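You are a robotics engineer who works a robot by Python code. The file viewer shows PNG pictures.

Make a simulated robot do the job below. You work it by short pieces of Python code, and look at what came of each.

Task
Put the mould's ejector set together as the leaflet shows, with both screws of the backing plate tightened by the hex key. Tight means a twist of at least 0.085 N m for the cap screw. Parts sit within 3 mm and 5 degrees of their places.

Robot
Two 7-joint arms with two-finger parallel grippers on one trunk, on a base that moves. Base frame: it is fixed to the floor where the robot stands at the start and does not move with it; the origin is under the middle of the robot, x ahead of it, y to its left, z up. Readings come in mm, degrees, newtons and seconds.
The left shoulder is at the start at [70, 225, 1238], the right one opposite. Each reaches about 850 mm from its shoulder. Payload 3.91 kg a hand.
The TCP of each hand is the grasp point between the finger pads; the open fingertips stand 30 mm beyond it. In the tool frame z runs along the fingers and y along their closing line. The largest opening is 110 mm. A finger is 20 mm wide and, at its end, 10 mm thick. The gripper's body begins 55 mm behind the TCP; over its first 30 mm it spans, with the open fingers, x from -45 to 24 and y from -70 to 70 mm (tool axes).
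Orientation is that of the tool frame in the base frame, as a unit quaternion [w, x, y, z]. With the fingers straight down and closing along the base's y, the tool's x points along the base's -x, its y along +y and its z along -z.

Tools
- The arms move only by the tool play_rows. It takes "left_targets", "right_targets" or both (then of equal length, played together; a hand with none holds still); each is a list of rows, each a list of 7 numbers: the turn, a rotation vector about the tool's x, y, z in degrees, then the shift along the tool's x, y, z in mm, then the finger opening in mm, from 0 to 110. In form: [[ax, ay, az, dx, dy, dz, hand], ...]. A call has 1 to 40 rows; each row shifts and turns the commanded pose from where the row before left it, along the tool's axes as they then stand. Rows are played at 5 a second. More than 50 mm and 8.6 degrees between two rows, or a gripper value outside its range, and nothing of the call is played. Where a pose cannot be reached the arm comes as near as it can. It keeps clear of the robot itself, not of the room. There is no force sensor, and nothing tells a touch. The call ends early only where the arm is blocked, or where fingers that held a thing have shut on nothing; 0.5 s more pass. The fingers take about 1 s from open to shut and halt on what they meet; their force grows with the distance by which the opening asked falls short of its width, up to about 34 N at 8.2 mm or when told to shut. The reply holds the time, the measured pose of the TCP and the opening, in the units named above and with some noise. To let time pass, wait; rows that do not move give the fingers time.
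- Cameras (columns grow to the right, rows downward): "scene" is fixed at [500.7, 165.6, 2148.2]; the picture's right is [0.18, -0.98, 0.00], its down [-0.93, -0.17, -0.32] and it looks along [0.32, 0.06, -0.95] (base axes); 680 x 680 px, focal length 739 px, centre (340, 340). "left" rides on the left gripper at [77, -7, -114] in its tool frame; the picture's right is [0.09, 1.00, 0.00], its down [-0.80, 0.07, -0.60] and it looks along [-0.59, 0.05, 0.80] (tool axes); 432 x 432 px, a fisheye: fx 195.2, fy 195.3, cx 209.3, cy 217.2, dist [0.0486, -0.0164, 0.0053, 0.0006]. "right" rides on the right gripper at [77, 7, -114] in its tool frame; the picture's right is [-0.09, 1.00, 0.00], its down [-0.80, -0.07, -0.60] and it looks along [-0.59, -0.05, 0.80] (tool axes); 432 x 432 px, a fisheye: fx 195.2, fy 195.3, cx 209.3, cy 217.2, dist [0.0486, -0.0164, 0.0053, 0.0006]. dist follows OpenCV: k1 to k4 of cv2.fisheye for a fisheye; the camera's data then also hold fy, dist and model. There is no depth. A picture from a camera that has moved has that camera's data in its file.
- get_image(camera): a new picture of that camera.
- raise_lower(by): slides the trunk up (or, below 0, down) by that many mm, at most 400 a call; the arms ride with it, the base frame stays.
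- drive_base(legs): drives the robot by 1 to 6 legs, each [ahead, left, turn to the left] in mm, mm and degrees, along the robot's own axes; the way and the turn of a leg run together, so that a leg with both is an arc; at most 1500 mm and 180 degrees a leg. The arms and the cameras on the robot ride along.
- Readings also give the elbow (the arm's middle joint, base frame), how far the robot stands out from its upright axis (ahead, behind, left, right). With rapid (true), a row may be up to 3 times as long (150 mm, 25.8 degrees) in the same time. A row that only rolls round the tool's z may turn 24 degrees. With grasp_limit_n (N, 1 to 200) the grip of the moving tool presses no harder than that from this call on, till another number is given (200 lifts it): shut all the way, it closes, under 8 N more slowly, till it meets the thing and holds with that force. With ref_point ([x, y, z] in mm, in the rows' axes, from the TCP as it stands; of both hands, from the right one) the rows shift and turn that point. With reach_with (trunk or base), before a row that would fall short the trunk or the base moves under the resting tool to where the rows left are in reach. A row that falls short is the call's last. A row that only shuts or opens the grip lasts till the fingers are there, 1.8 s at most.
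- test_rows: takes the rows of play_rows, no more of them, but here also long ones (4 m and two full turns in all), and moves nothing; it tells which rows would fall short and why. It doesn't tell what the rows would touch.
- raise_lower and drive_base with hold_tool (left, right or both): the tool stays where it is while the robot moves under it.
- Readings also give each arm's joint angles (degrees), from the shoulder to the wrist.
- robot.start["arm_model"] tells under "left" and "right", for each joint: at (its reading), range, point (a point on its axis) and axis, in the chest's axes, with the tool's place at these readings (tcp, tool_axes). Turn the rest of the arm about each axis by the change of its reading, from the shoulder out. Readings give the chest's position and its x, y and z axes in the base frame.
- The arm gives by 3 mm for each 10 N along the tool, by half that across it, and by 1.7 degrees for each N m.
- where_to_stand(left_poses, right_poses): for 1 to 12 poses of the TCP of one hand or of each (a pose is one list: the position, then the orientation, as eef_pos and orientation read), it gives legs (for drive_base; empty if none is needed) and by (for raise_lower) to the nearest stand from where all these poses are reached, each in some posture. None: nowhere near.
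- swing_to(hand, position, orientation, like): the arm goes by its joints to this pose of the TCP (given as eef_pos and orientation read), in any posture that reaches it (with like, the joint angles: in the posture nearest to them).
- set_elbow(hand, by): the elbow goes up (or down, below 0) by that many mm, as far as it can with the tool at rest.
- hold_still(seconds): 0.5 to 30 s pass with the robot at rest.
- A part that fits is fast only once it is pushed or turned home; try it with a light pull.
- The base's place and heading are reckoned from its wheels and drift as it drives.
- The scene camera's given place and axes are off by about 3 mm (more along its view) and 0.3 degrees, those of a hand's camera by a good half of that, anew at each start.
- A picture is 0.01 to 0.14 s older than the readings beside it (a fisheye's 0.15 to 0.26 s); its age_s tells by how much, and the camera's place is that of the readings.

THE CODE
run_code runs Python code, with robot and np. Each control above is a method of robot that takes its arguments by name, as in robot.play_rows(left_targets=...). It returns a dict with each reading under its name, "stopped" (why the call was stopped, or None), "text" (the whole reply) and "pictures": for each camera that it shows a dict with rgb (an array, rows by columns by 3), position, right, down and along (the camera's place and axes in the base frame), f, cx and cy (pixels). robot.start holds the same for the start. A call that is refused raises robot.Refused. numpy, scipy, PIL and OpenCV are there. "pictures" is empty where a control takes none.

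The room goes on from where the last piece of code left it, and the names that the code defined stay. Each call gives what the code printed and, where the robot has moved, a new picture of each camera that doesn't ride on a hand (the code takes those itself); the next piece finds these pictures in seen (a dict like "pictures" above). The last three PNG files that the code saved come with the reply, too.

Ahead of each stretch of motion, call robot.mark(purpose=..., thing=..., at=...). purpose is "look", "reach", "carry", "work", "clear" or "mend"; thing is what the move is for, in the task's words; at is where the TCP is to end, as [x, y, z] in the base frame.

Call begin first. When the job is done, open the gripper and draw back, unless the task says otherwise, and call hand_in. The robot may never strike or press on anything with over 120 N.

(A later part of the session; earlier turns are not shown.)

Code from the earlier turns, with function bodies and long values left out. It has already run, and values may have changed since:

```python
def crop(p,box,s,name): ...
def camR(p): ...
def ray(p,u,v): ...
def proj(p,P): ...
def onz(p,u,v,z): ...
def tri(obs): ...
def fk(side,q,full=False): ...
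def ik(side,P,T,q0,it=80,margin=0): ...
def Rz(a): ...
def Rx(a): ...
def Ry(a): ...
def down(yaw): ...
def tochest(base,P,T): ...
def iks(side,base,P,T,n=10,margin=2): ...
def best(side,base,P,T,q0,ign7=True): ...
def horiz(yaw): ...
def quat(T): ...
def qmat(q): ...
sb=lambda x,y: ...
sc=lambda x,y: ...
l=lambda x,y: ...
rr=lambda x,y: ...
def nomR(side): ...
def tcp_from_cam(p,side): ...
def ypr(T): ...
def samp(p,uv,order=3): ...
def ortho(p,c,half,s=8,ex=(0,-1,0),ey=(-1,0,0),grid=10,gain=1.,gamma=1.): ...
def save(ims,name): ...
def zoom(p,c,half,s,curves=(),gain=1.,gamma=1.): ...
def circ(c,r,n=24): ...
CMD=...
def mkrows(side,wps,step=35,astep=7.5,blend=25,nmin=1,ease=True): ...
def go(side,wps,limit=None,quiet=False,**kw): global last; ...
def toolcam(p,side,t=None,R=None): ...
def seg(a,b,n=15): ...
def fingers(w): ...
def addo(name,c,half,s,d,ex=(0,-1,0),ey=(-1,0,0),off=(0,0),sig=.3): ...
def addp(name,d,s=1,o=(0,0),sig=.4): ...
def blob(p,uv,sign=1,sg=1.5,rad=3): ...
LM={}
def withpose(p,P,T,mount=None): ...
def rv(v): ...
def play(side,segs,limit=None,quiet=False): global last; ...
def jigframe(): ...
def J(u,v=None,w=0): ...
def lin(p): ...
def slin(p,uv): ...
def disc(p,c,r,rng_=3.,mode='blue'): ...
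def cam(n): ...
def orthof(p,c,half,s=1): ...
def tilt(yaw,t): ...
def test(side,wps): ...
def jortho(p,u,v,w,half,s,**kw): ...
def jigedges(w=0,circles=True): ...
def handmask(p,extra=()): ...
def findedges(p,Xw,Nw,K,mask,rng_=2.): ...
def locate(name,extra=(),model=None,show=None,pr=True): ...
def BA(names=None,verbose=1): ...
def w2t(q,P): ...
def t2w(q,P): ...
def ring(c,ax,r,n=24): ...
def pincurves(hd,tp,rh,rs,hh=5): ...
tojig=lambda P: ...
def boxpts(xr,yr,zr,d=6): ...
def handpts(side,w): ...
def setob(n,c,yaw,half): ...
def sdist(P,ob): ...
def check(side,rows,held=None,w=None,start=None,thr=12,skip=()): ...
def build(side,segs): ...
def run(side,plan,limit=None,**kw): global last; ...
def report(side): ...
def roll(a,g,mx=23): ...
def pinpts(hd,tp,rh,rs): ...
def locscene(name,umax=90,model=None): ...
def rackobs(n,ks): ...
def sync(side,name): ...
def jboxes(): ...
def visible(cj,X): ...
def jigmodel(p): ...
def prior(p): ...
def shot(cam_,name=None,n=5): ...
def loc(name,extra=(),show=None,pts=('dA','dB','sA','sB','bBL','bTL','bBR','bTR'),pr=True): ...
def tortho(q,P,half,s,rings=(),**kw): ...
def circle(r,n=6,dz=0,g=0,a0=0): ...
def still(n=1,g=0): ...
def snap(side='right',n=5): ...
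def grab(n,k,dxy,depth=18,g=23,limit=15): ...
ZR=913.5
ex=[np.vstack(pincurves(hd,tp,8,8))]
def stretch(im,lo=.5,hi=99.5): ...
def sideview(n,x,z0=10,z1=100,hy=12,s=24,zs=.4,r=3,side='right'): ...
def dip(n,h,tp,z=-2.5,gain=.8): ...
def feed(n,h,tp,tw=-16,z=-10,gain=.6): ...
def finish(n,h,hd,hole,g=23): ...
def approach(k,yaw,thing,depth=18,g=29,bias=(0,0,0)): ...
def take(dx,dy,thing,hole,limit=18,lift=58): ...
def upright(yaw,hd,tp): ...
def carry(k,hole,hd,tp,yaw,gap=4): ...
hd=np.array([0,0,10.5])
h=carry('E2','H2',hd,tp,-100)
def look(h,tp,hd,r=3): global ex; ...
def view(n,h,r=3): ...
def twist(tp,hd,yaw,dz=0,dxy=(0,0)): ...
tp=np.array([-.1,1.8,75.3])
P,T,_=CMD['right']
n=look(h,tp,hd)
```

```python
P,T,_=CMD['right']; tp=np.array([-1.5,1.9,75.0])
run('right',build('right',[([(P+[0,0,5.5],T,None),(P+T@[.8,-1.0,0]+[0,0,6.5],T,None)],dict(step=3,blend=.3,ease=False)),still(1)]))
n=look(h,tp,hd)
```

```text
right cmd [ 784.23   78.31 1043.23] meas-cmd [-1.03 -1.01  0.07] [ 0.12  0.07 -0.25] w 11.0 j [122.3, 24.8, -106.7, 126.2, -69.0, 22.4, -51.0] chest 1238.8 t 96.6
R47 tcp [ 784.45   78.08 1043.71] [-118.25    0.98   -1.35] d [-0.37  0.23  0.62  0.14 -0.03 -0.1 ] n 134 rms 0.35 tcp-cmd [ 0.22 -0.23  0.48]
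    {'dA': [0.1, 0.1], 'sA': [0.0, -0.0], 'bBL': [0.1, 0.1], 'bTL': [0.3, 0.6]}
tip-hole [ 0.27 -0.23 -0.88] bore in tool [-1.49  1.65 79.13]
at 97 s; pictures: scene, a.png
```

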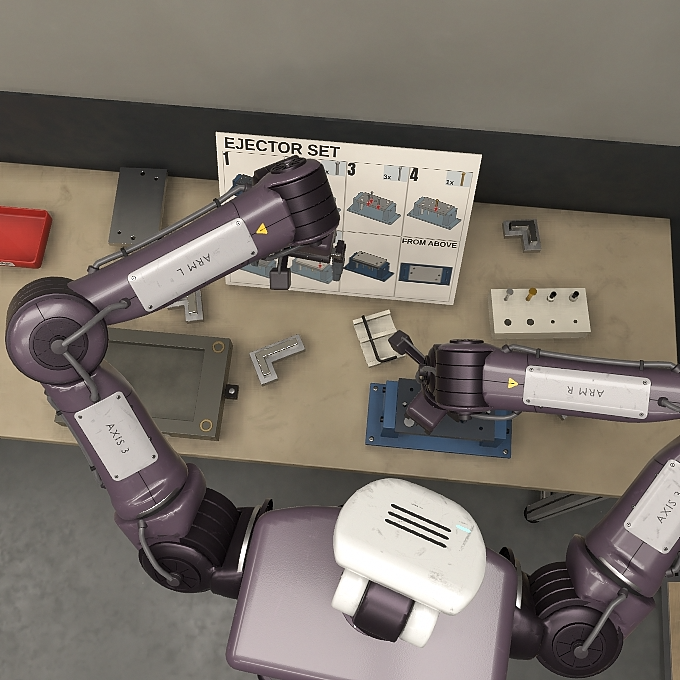

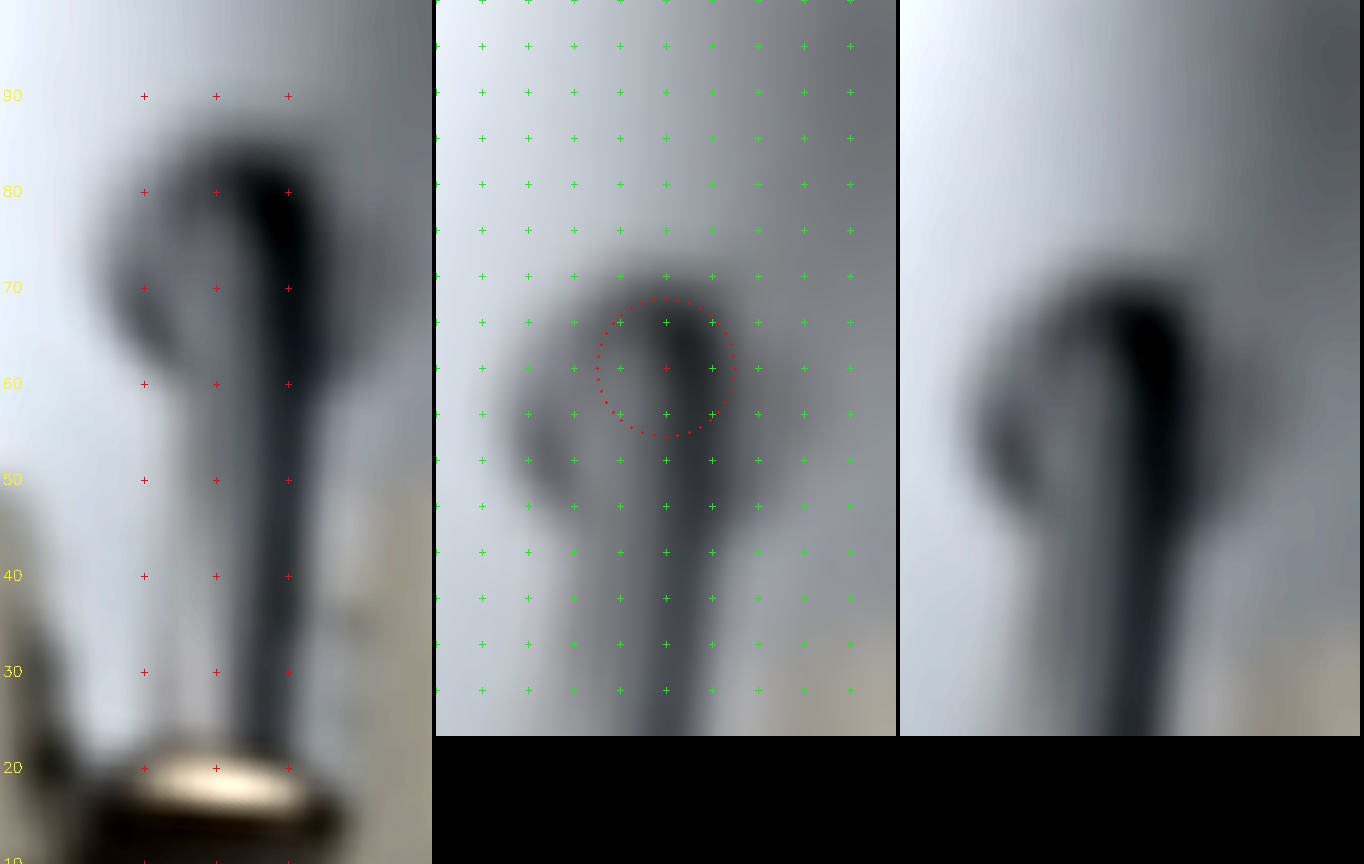

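```python
tp=np.array([-.35,1.5,75.0])
n,d=feed(n,h,tp,tw=0,z=-9,gain=1.); view(n,h)
```

```text
right cmd [ 783.77   77.34 1035.08] meas-cmd [-1.47  0.06 -1.18] [ 0.12  0.07 -0.25] w 11.0 j [122.1, 24.4, -108.1, 126.5, -67.7, 21.2, -50.6] chest 1239.3 t 98.1
R48 tcp [ 783.53   78.   1035.95] [-118.36    1.03   -1.38] d [-0.07  0.22  0.84  0.22 -0.02 -0.19] n 126 rms 0.35 tcp-cmd [-0.24  0.66  0.87]
    {'dA': [-0.1, 0.3], 'sA': [-0.2, 0.2], 'bBL': [0.3, 0.4], 'bTL': [-0.0, 0.6]}
tip-hole [-0.47  0.97 -8.61]
at 98 s; pictures: scene, c.png, a.png
```

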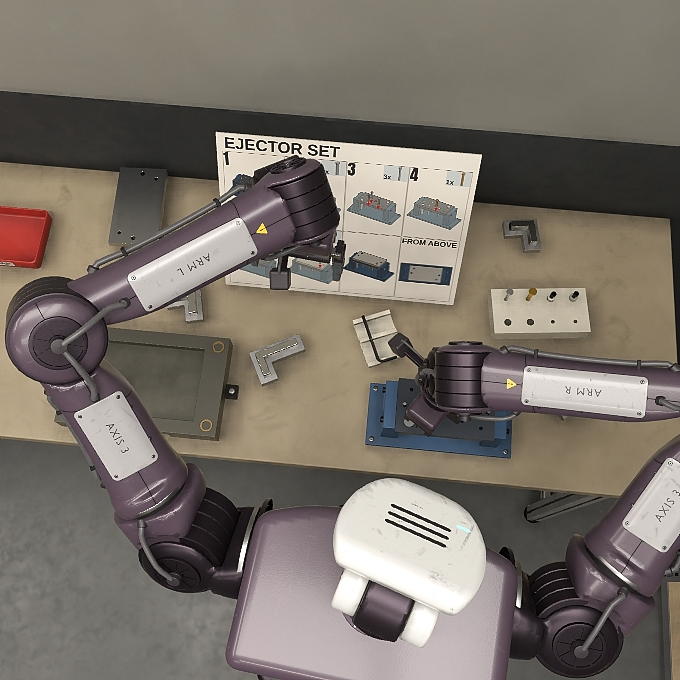

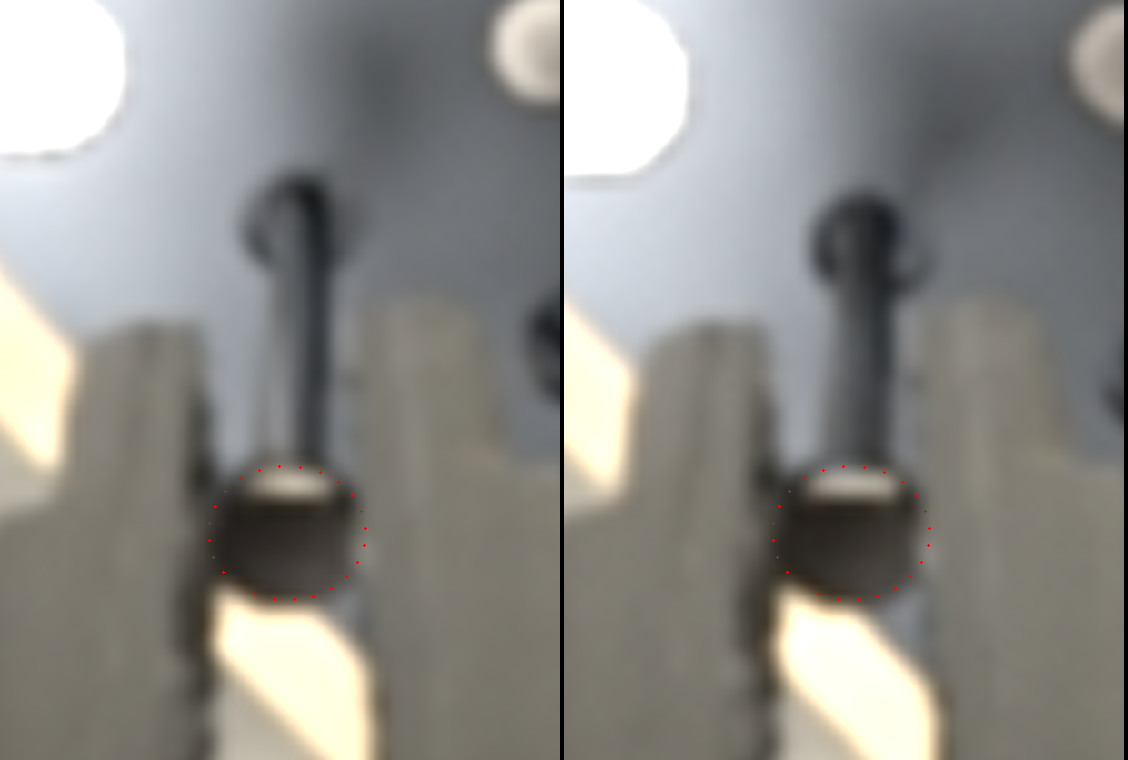

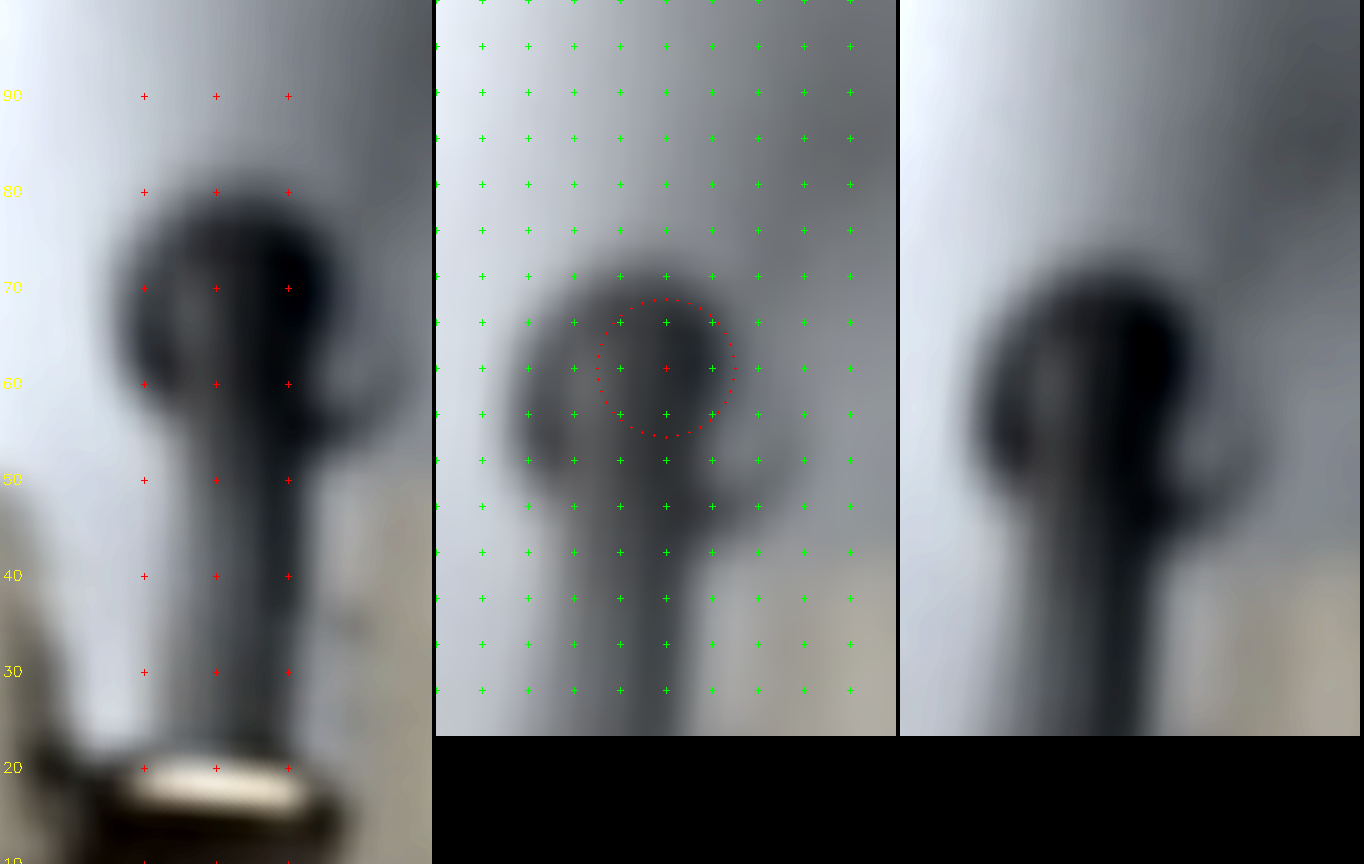

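```python
robot.mark(purpose='carry',thing='second thin pin',at=(h+[0,0,36]).tolist())
n=finish(n,h,hd,'H2')
```

```text
rows 8 clearance {('fing', 'jig'): (5.4, 5), ('fing', 'supp'): (6.4, 5)} end [ 784.57   77.12 1004.68]
right cmd [ 784.57   77.12 1004.68] meas-cmd [-1.27 -0.02 -0.28] [ 0.07  0.17 -0.25] w 22.7 j [118.4, 23.2, -110.9, 125.9, -66.0, 16.1, -50.9] chest 1239.3 t 100.2
R49 tcp [ 784.09   77.84 1005.24] [-118.34    1.01   -1.34] d [-0.07 -0.15  0.83  0.2  -0.05 -0.17] n 115 rms 0.38 tcp-cmd [-0.49  0.73  0.56]
    {'dA': [-0.1, 0.3], 'sA': [-0.3, 0.3], 'bBL': [0.7, 0.9], 'bTL': [0.1, 0.8]}
at 100 s; pictures: scene, a.png
```

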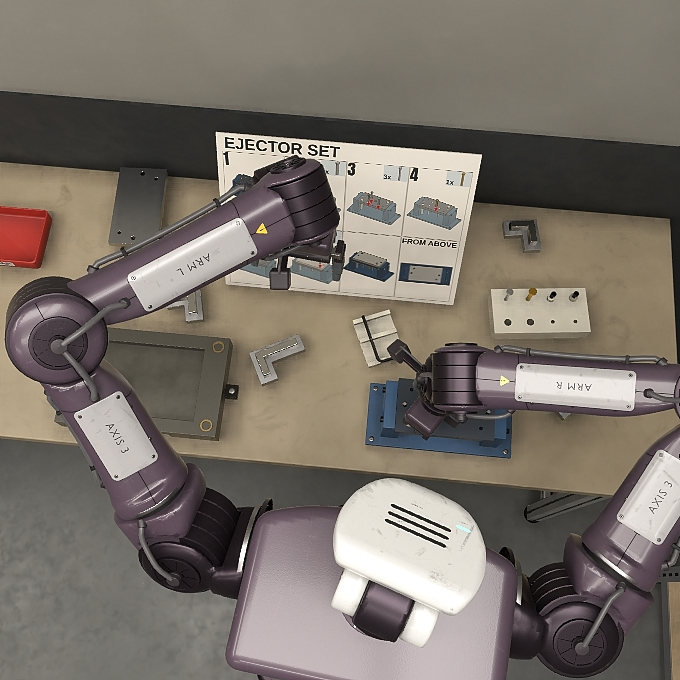

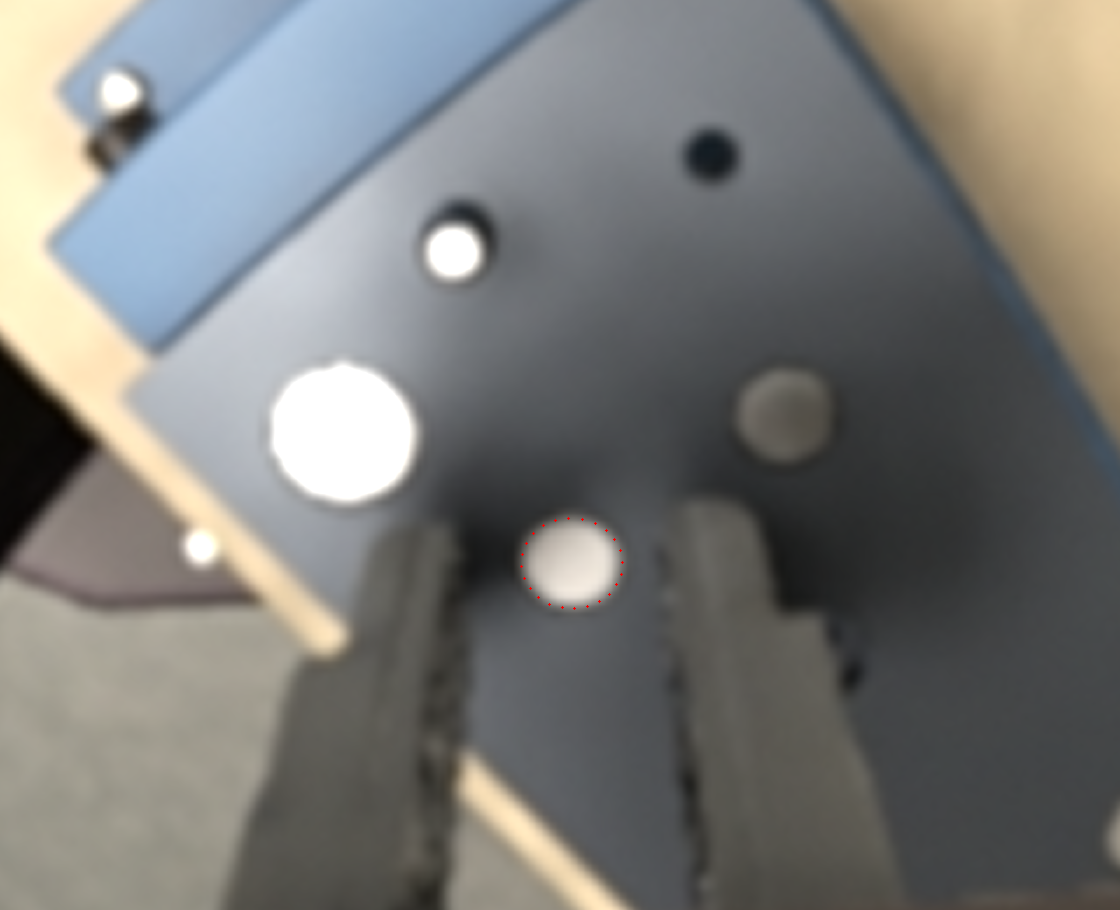

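```python
sync('right',n)
n=approach('E3',-100,'third thin pin',bias=np.array([1.5,.5,0.5]))
```

```text
rows 14 clearance {('fing', 'jig'): (12.0, 0), ('fing', 'E3'): (5.3, 13)} end [1038.38  -30.51  962.42]
right cmd [1038.38  -30.51  962.42] meas-cmd [-0.08 -4.19  0.28] [-0.25 -0.06  0.18] w 29.1 j [108.1, 17.0, -127.5, 69.8, -65.3, 26.6, -117.8] chest 1239.7 t 103.1
R50 tcp [1039.3   -32.25  964.85] [-99.75  -0.16   0.09] d [ 0.18  0.53  1.9   0.01  0.03 -0.01] n 90 rms 0.27 tcp-cmd [ 0.92 -1.74  2.43]
    {}
pin in tool [ 0.85 -2.62 14.92]
at 103 s; pictures: scene, a.png
```

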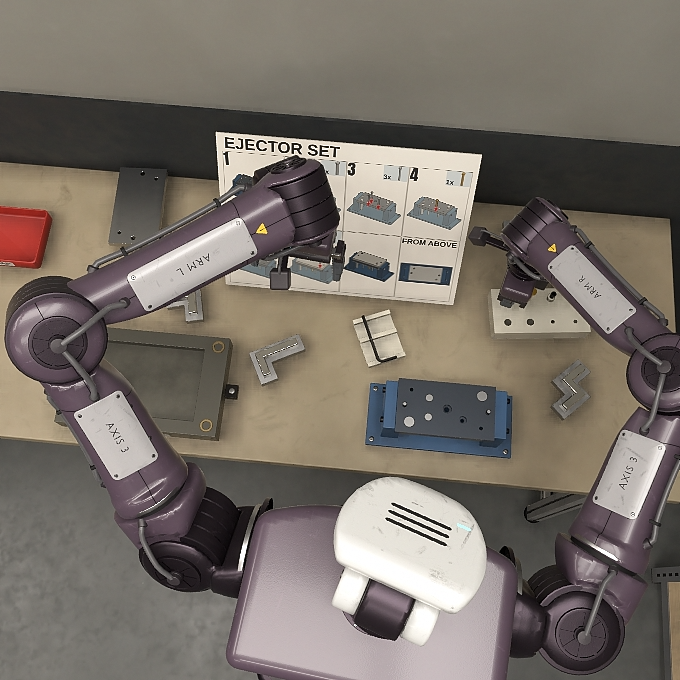

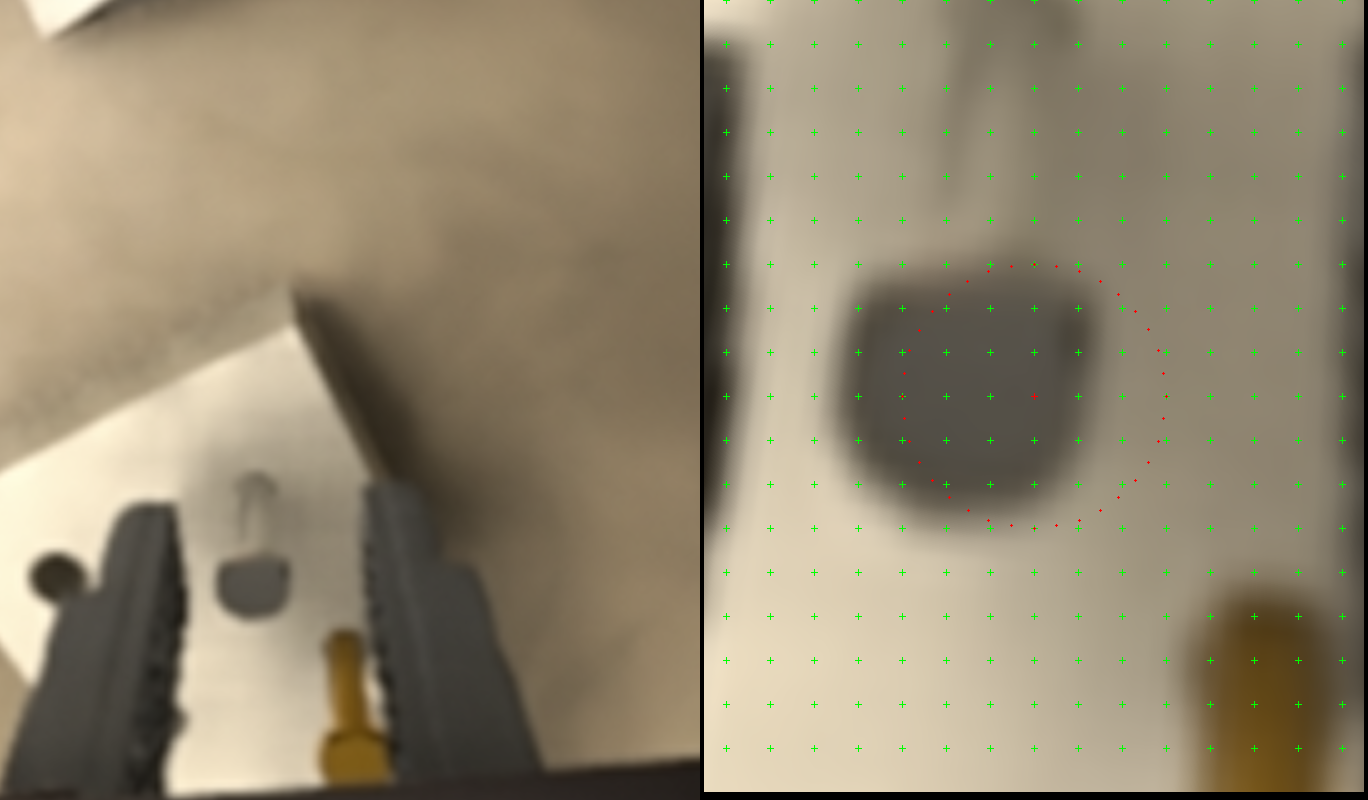

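```python
n0=n
n1,n=take(0.2,-2.5,'third thin pin','H3')
save([tortho(cam(n1),t2w(cam(n1),[0,0,13.5]),(12,18),20,(6,),grid=2),sideview(n,0,hy=9),zoom(cam(n),(209,170),(25,40),9)],'a.png'); print(cam(n1)['tcp'],cam(n)['tcp']); loc(n1); loc(n)
print(w2t(cam(n),disc(cam(n),np.r_[LM['E3'][:2],ZR],3.5,mode='any')))
```

```text
right cmd [1035.95  -29.88  962.42] meas-cmd [-0.55 -2.22 -0.42] [-0.24  0.1   0.18] w 10.9 j [108.1, 17.0, -127.3, 70.1, -65.4, 26.5, -117.5] chest 1239.7 t 104.9
right cmd [1035.95  -29.88 1020.42] meas-cmd [ 0.75 -1.92 -1.12] [-0.24  0.1   0.18] w 10.9 j [114.2, 17.2, -126.2, 70.9, -70.5, 30.7, -119.2] chest 1239.7 t 106.3
[1036.48  -30.94  962.02] [1037.18  -30.42 1020.21]
R51 tcp [1036.66  -30.76  962.41] [-99.72  -0.16   0.  ] d [ 0.18  0.17  0.39  0.02 -0.02 -0.  ] n 90 rms 0.28 tcp-cmd [ 0.71 -0.88 -0.01]
    {}
R52 tcp [1037.87  -30.78 1018.41] [-99.66  -0.17   0.11] d [ 0.69 -0.37 -1.8  -0.03 -0.13  0.05] n 163 rms 0.24 tcp-cmd [ 1.92 -0.9  -2.02]
    {}
[ -0.22  -0.9  104.91]
at 106 s; pictures: scene, a.png
```

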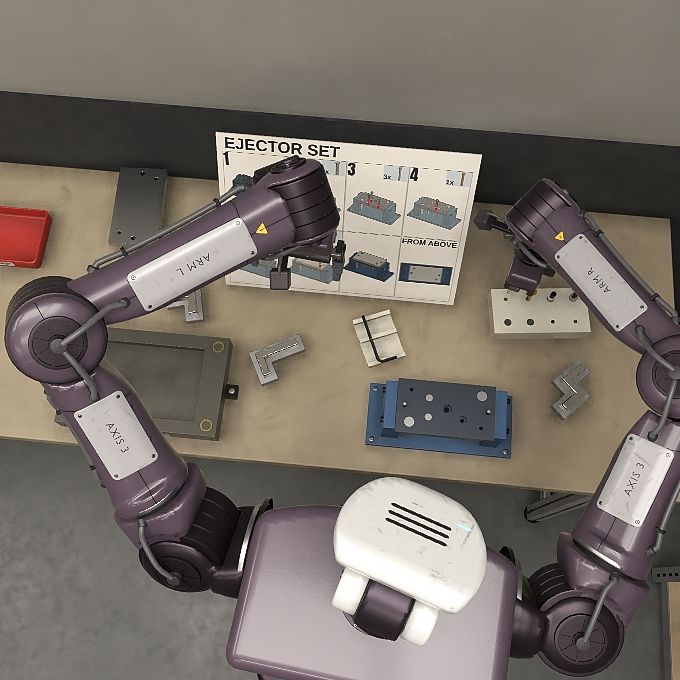

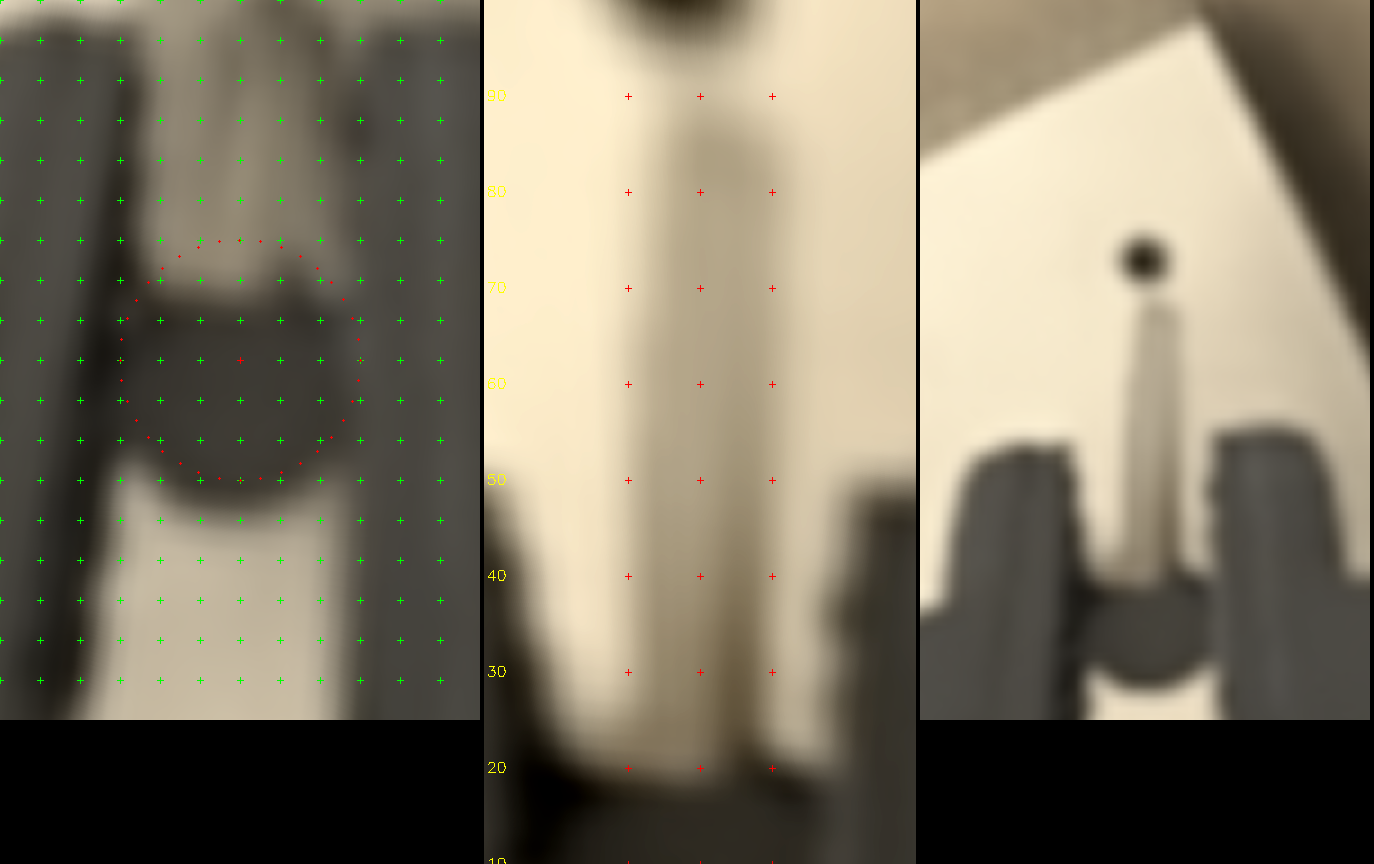

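```python
tp=np.array([1.5,.8,76.6]); hd=np.array([-1.2,0,12.2]); sync('right',n); CMD['right'][0][2]+=1.2
h=carry('E3','H3',hd,tp,-100,gap=3.5)
n=look(h,tp,hd)
```

```text
rows 14 clearance {('held', 'jig'): (4.4, 13), ('held', 'supp'): (5.4, 13)} end [ 789.55   23.93 1049.65]
right cmd [ 789.55   23.93 1049.65] meas-cmd [-0.75  1.37  0.85] [-0.32  0.32 -0.39] w 10.9 j [129.0, 30.4, -113.1, 129.1, -70.0, 26.0, -74.6] chest 1238.8 t 109.5
R53 tcp [ 787.74   24.97 1051.2 ] [-100.32   -2.64   -0.97] d [-1.3  -0.48  0.43  0.11 -0.02 -0.09] n 217 rms 0.33 tcp-cmd [-1.81  1.03  1.55]
    {'dA': [0.1, 0.5], 'sA': [0.1, 0.0]}
tip-hole [-2.21  0.78  5.06] bore in tool [ 1.59  3.29 86.63]
at 110 s; pictures: scene, a.png
```

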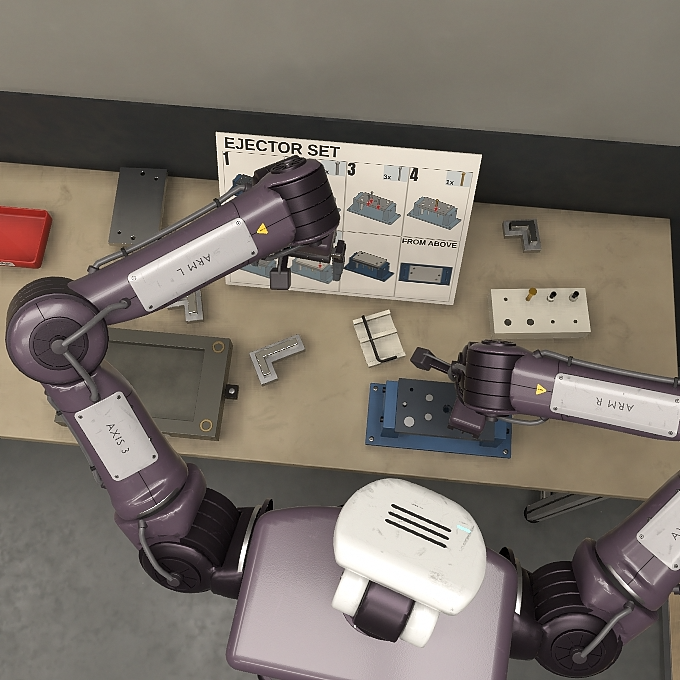

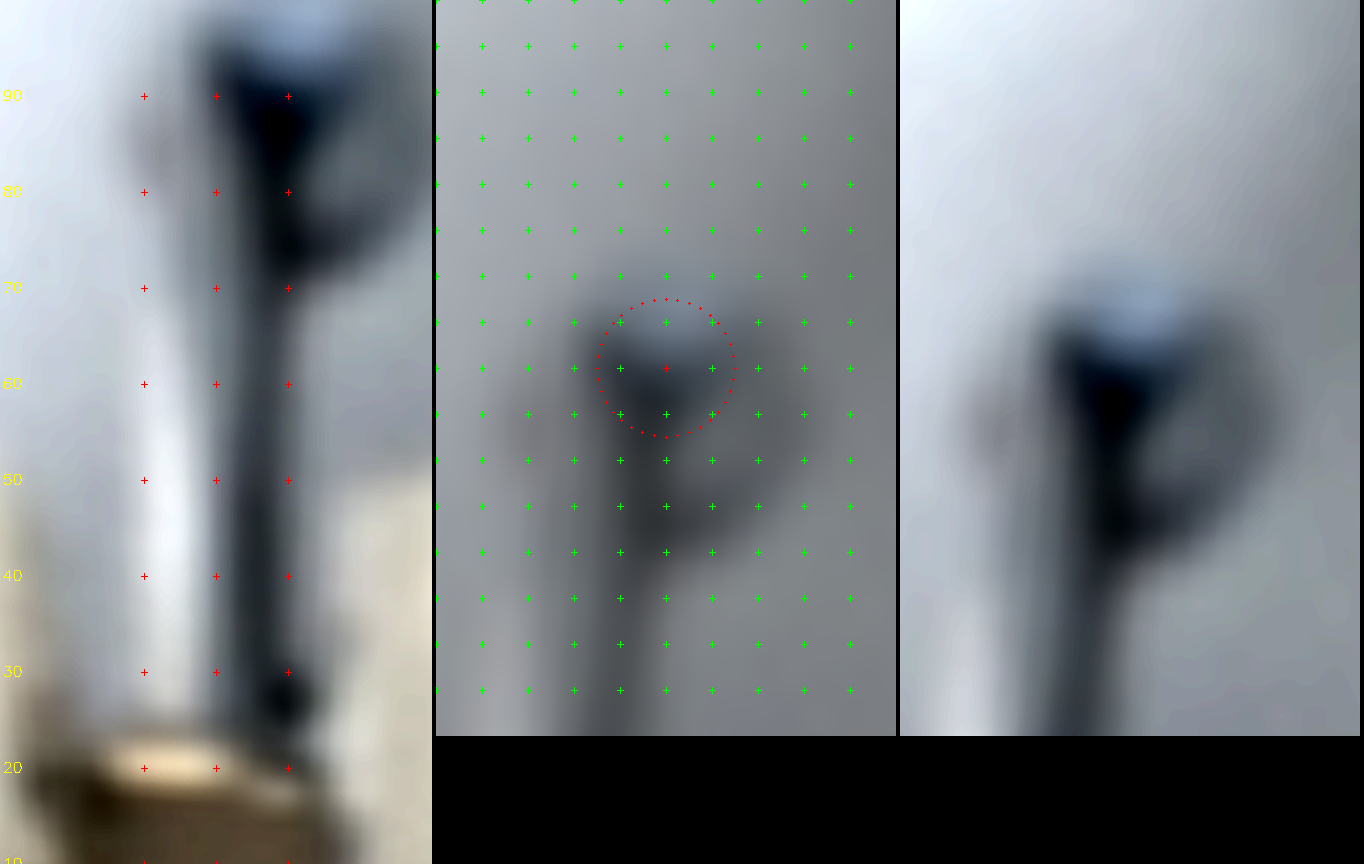

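```python
tp=np.array([1.5,.2,76.6])
n,d=dip(n,h,tp,z=-2.8,gain=.65); view(n,h)
```

```text
right cmd [ 791.37   23.36 1041.78] meas-cmd [-0.57  0.04  2.32] [-0.34  0.16 -0.39] w 10.9 j [128.1, 30.0, -113.8, 128.7, -69.5, 24.7, -74.9] chest 1238.8 t 110.5
R54 tcp [ 790.2    25.05 1044.55] [-100.32   -2.47   -0.9 ] d [-1.51  0.66  0.51  0.21 -0.03 -0.03] n 218 rms 0.34 tcp-cmd [-1.18  1.69  2.77]
    {'dA': [0.1, 0.4], 'sA': [0.1, 0.1]}
tip-hole [-0.22  1.18 -1.59]
at 110 s; pictures: scene, a.png
```

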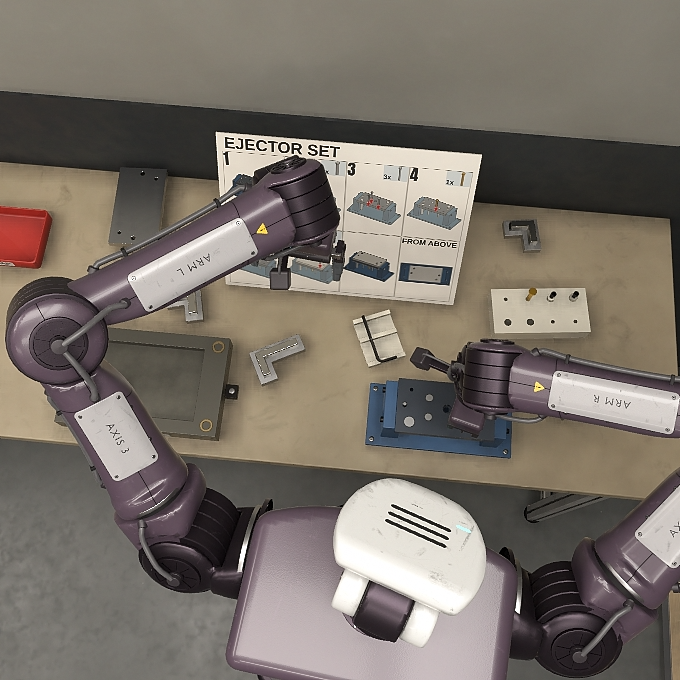

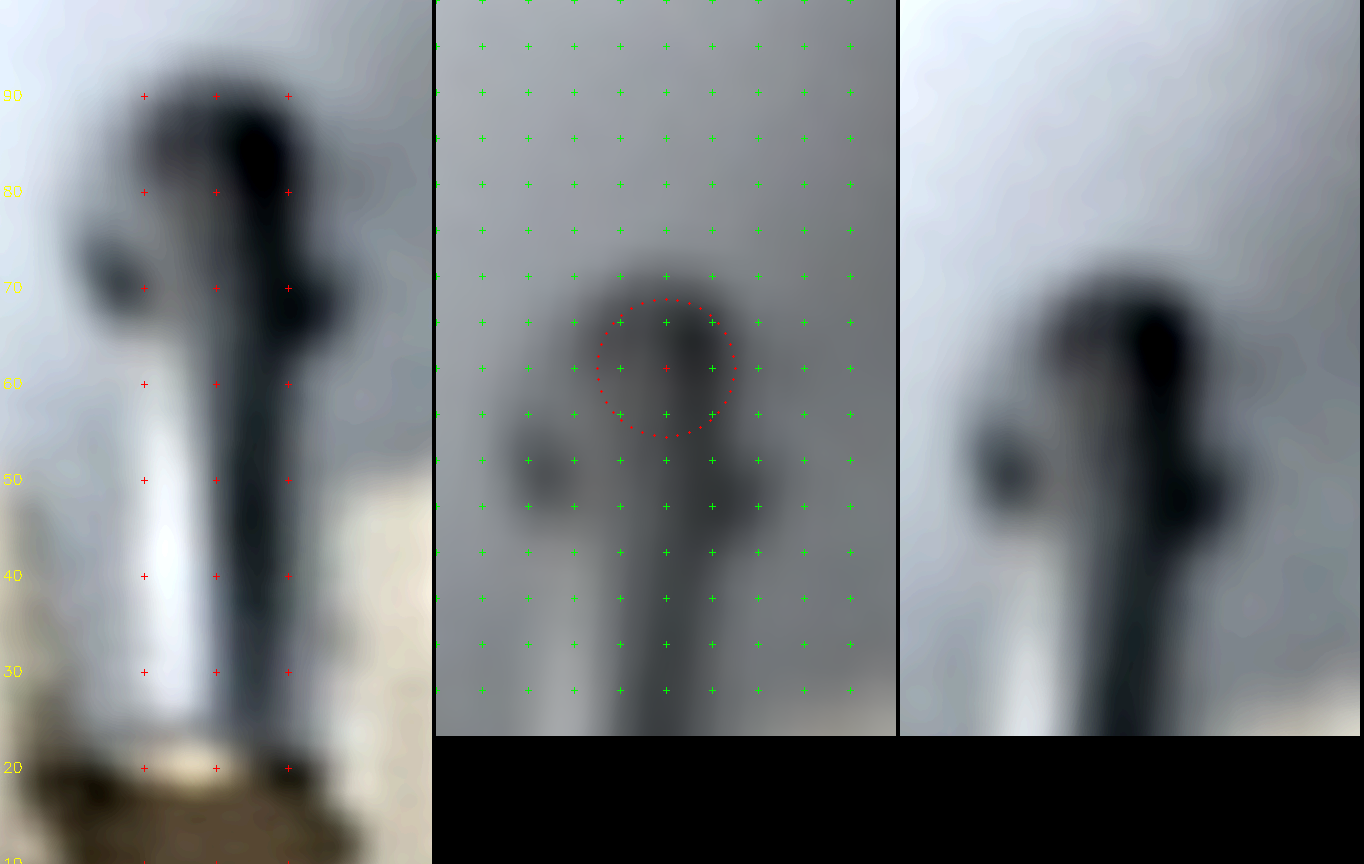

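```python
n,d=feed(n,h,tp,tw=0,z=-9.5,gain=1.05); view(n,h)
```

```text
right cmd [ 791.6    22.12 1033.87] meas-cmd [-1.7   0.38  0.43] [-0.32  0.32 -0.39] w 10.9 j [127.0, 30.1, -114.5, 128.9, -69.1, 23.1, -74.8] chest 1238.8 t 112.0
R55 tcp [ 789.7    23.52 1035.29] [-100.31   -2.71   -0.95] d [-0.98 -0.19  0.14 -0.05 -0.02 -0.07] n 208 rms 0.31 tcp-cmd [-1.9   1.41  1.43]
    {'dA': [-0.3, 0.4], 'sA': [0.2, -0.2]}
tip-hole [ -0.84  -0.65 -10.83]
at 112 s; pictures: scene, c.png, a.png
```

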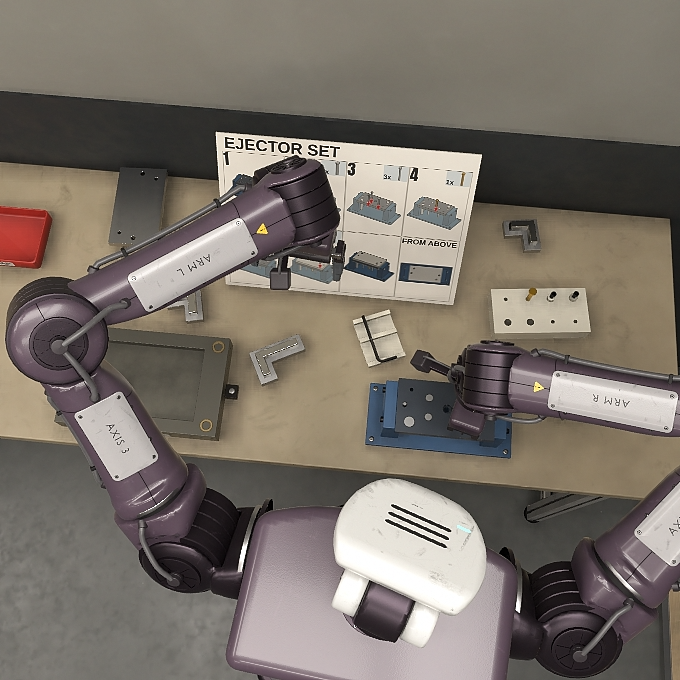

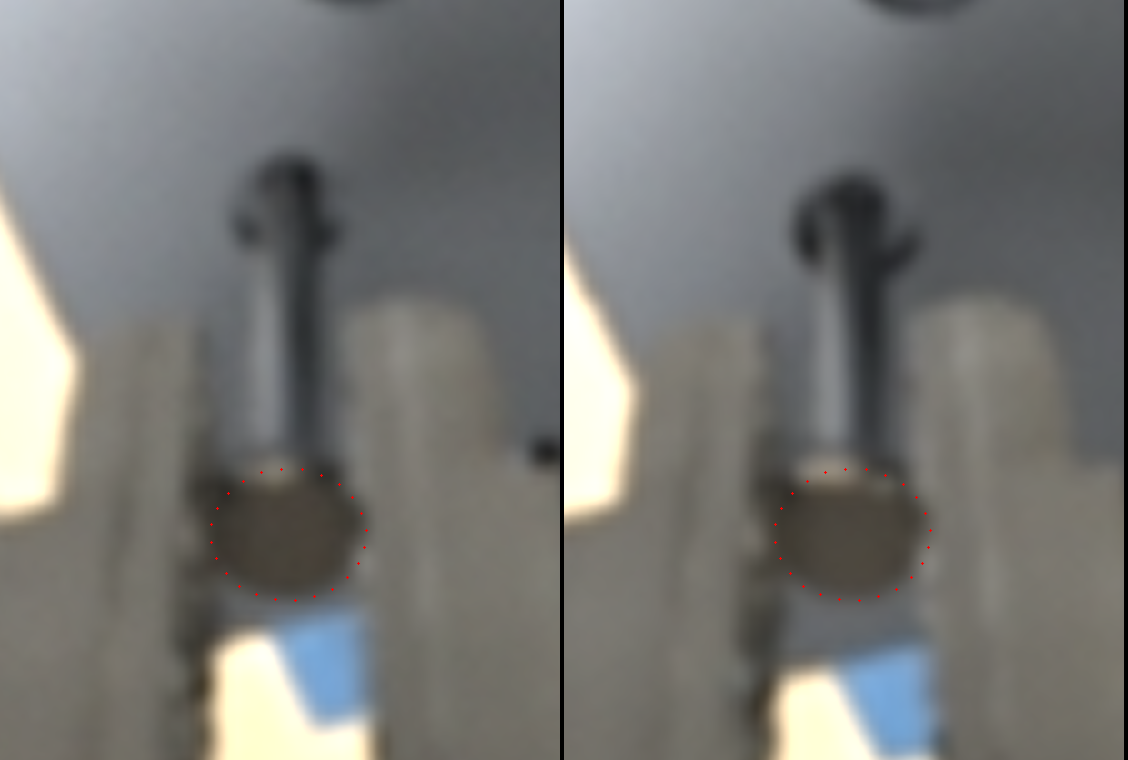

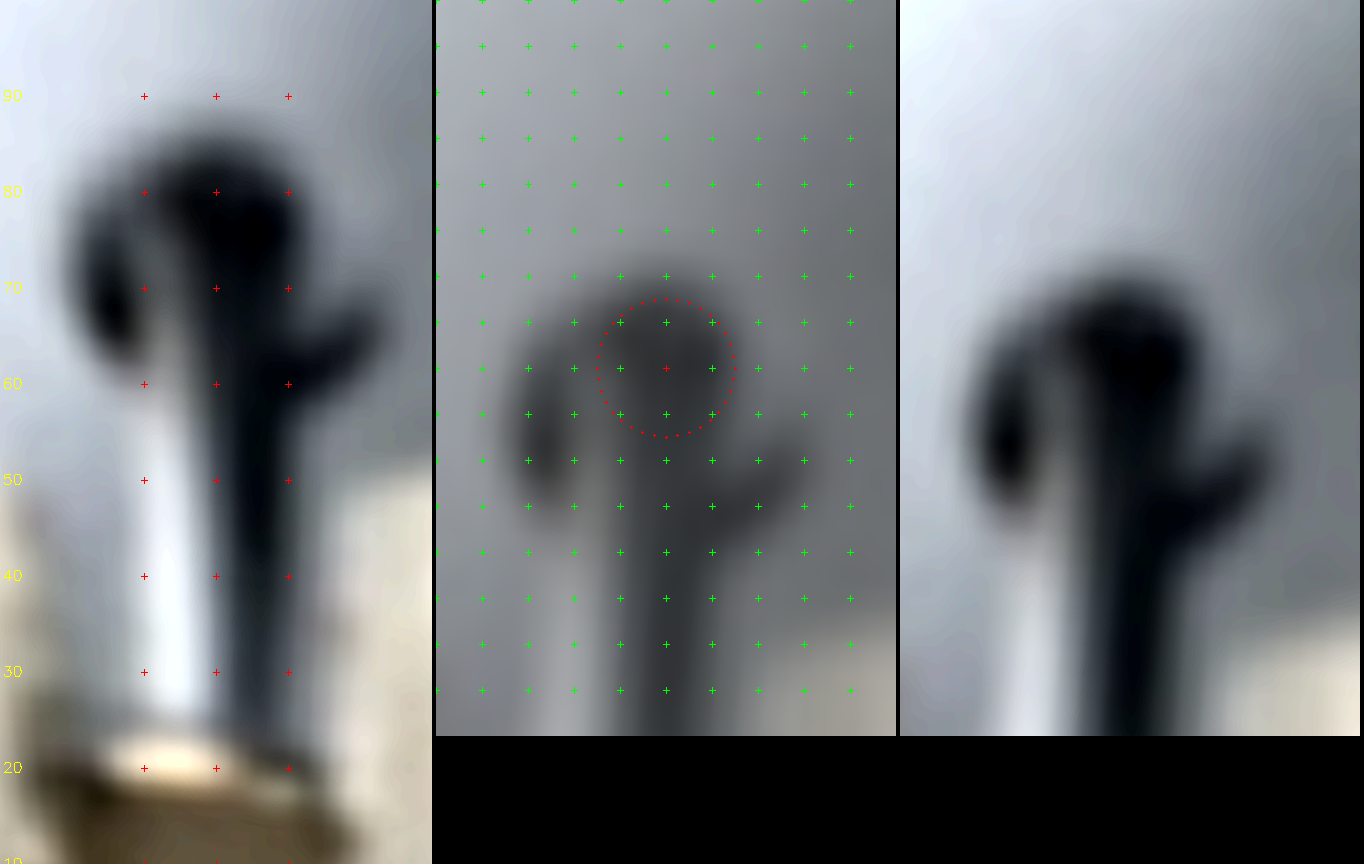

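```python
n=finish(n,h,hd,'H3')
```

```text
rows 8 clearance {('fing', 'jig'): (4.8, 7), ('fing', 'supp'): (5.8, 7)} end [ 791.52   22.58 1004.12]
right cmd [ 791.52   22.58 1004.12] meas-cmd [-0.72 -0.58  0.08] [-0.32  0.32 -0.39] w 22.9 j [123.9, 28.5, -118.0, 128.5, -66.1, 18.2, -74.4] chest 1238.9 t 113.9
R56 tcp [ 790.14   23.63 1004.42] [-100.34   -2.71   -1.02] d [-1.3   0.65 -0.46 -0.01  0.04 -0.07] n 248 rms 0.31 tcp-cmd [-1.38  1.05  0.3 ]
    {'dA': [-0.2, 0.2], 'sA': [0.2, -0.2], 'sB': [0.2, 0.5]}
at 114 s; pictures: scene, a.png
```

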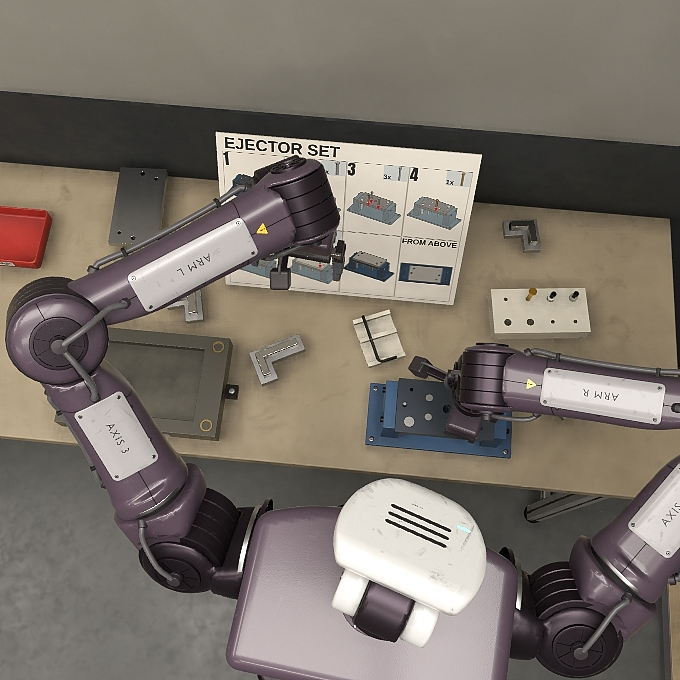

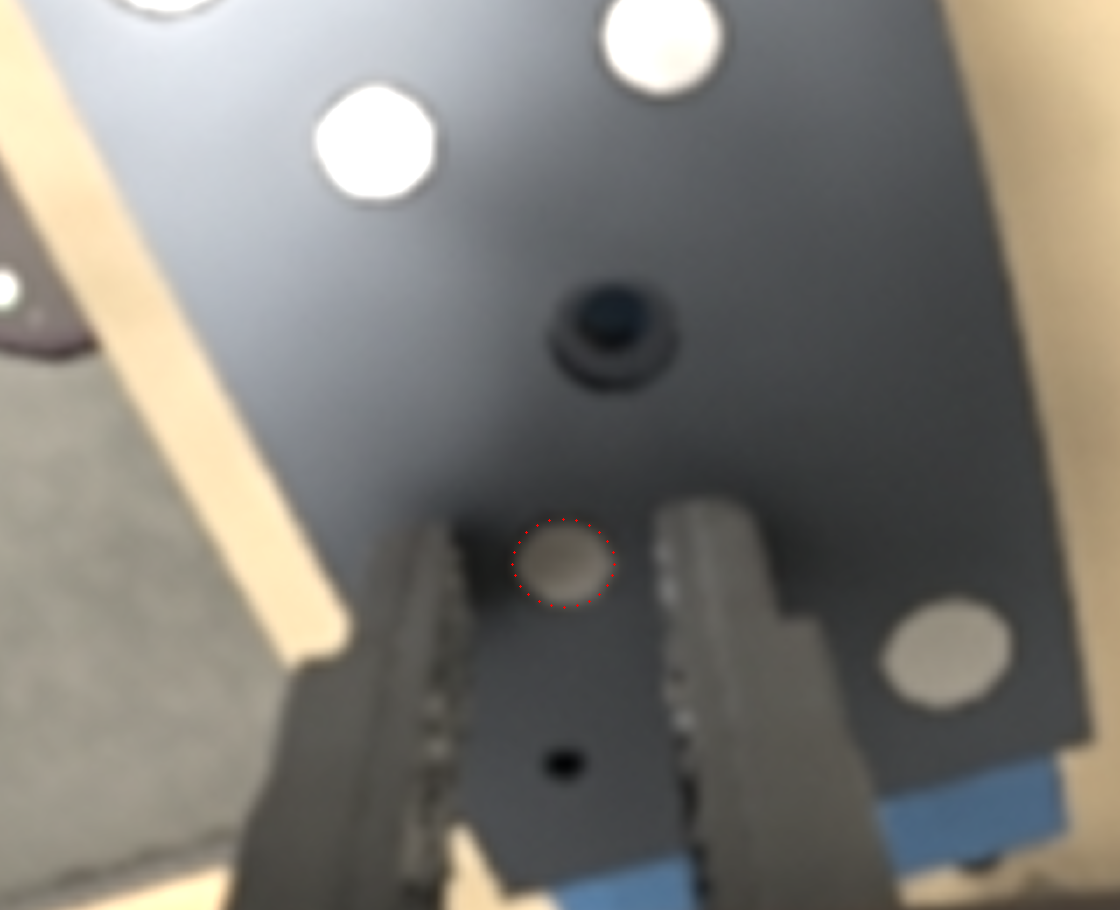

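```python
sync('right',n)
n=approach('BR',-100,'brass pin',g=30,bias=np.array([-.5,1,0.]))
```

```text
rows 14 clearance {('fing', 'jig'): (10.9, 0), ('fing', 'supp'): (11.9, 0), ('fing', 'BR'): (6.0, 10)} end [1043.7   -69.58  961.75]
right cmd [1043.7   -69.58  961.75] meas-cmd [0.5  1.48 2.15] [ 0.31 -0.19  0.18] w 28.9 j [108.5, 20.6, -128.7, 69.4, -65.0, 26.8, -121.7] chest 1238.5 t 116.9
R57 tcp [1044.99  -66.97  963.5 ] [-99.79   0.35   0.16] d [ 0.65  0.25  0.31 -0.01  0.03 -0.02] n 54 rms 0.38 tcp-cmd [1.29 2.6  1.75]
    {}
pin in tool [-3.77 -0.2  13.73]
at 117 s; pictures: scene, a.png
```

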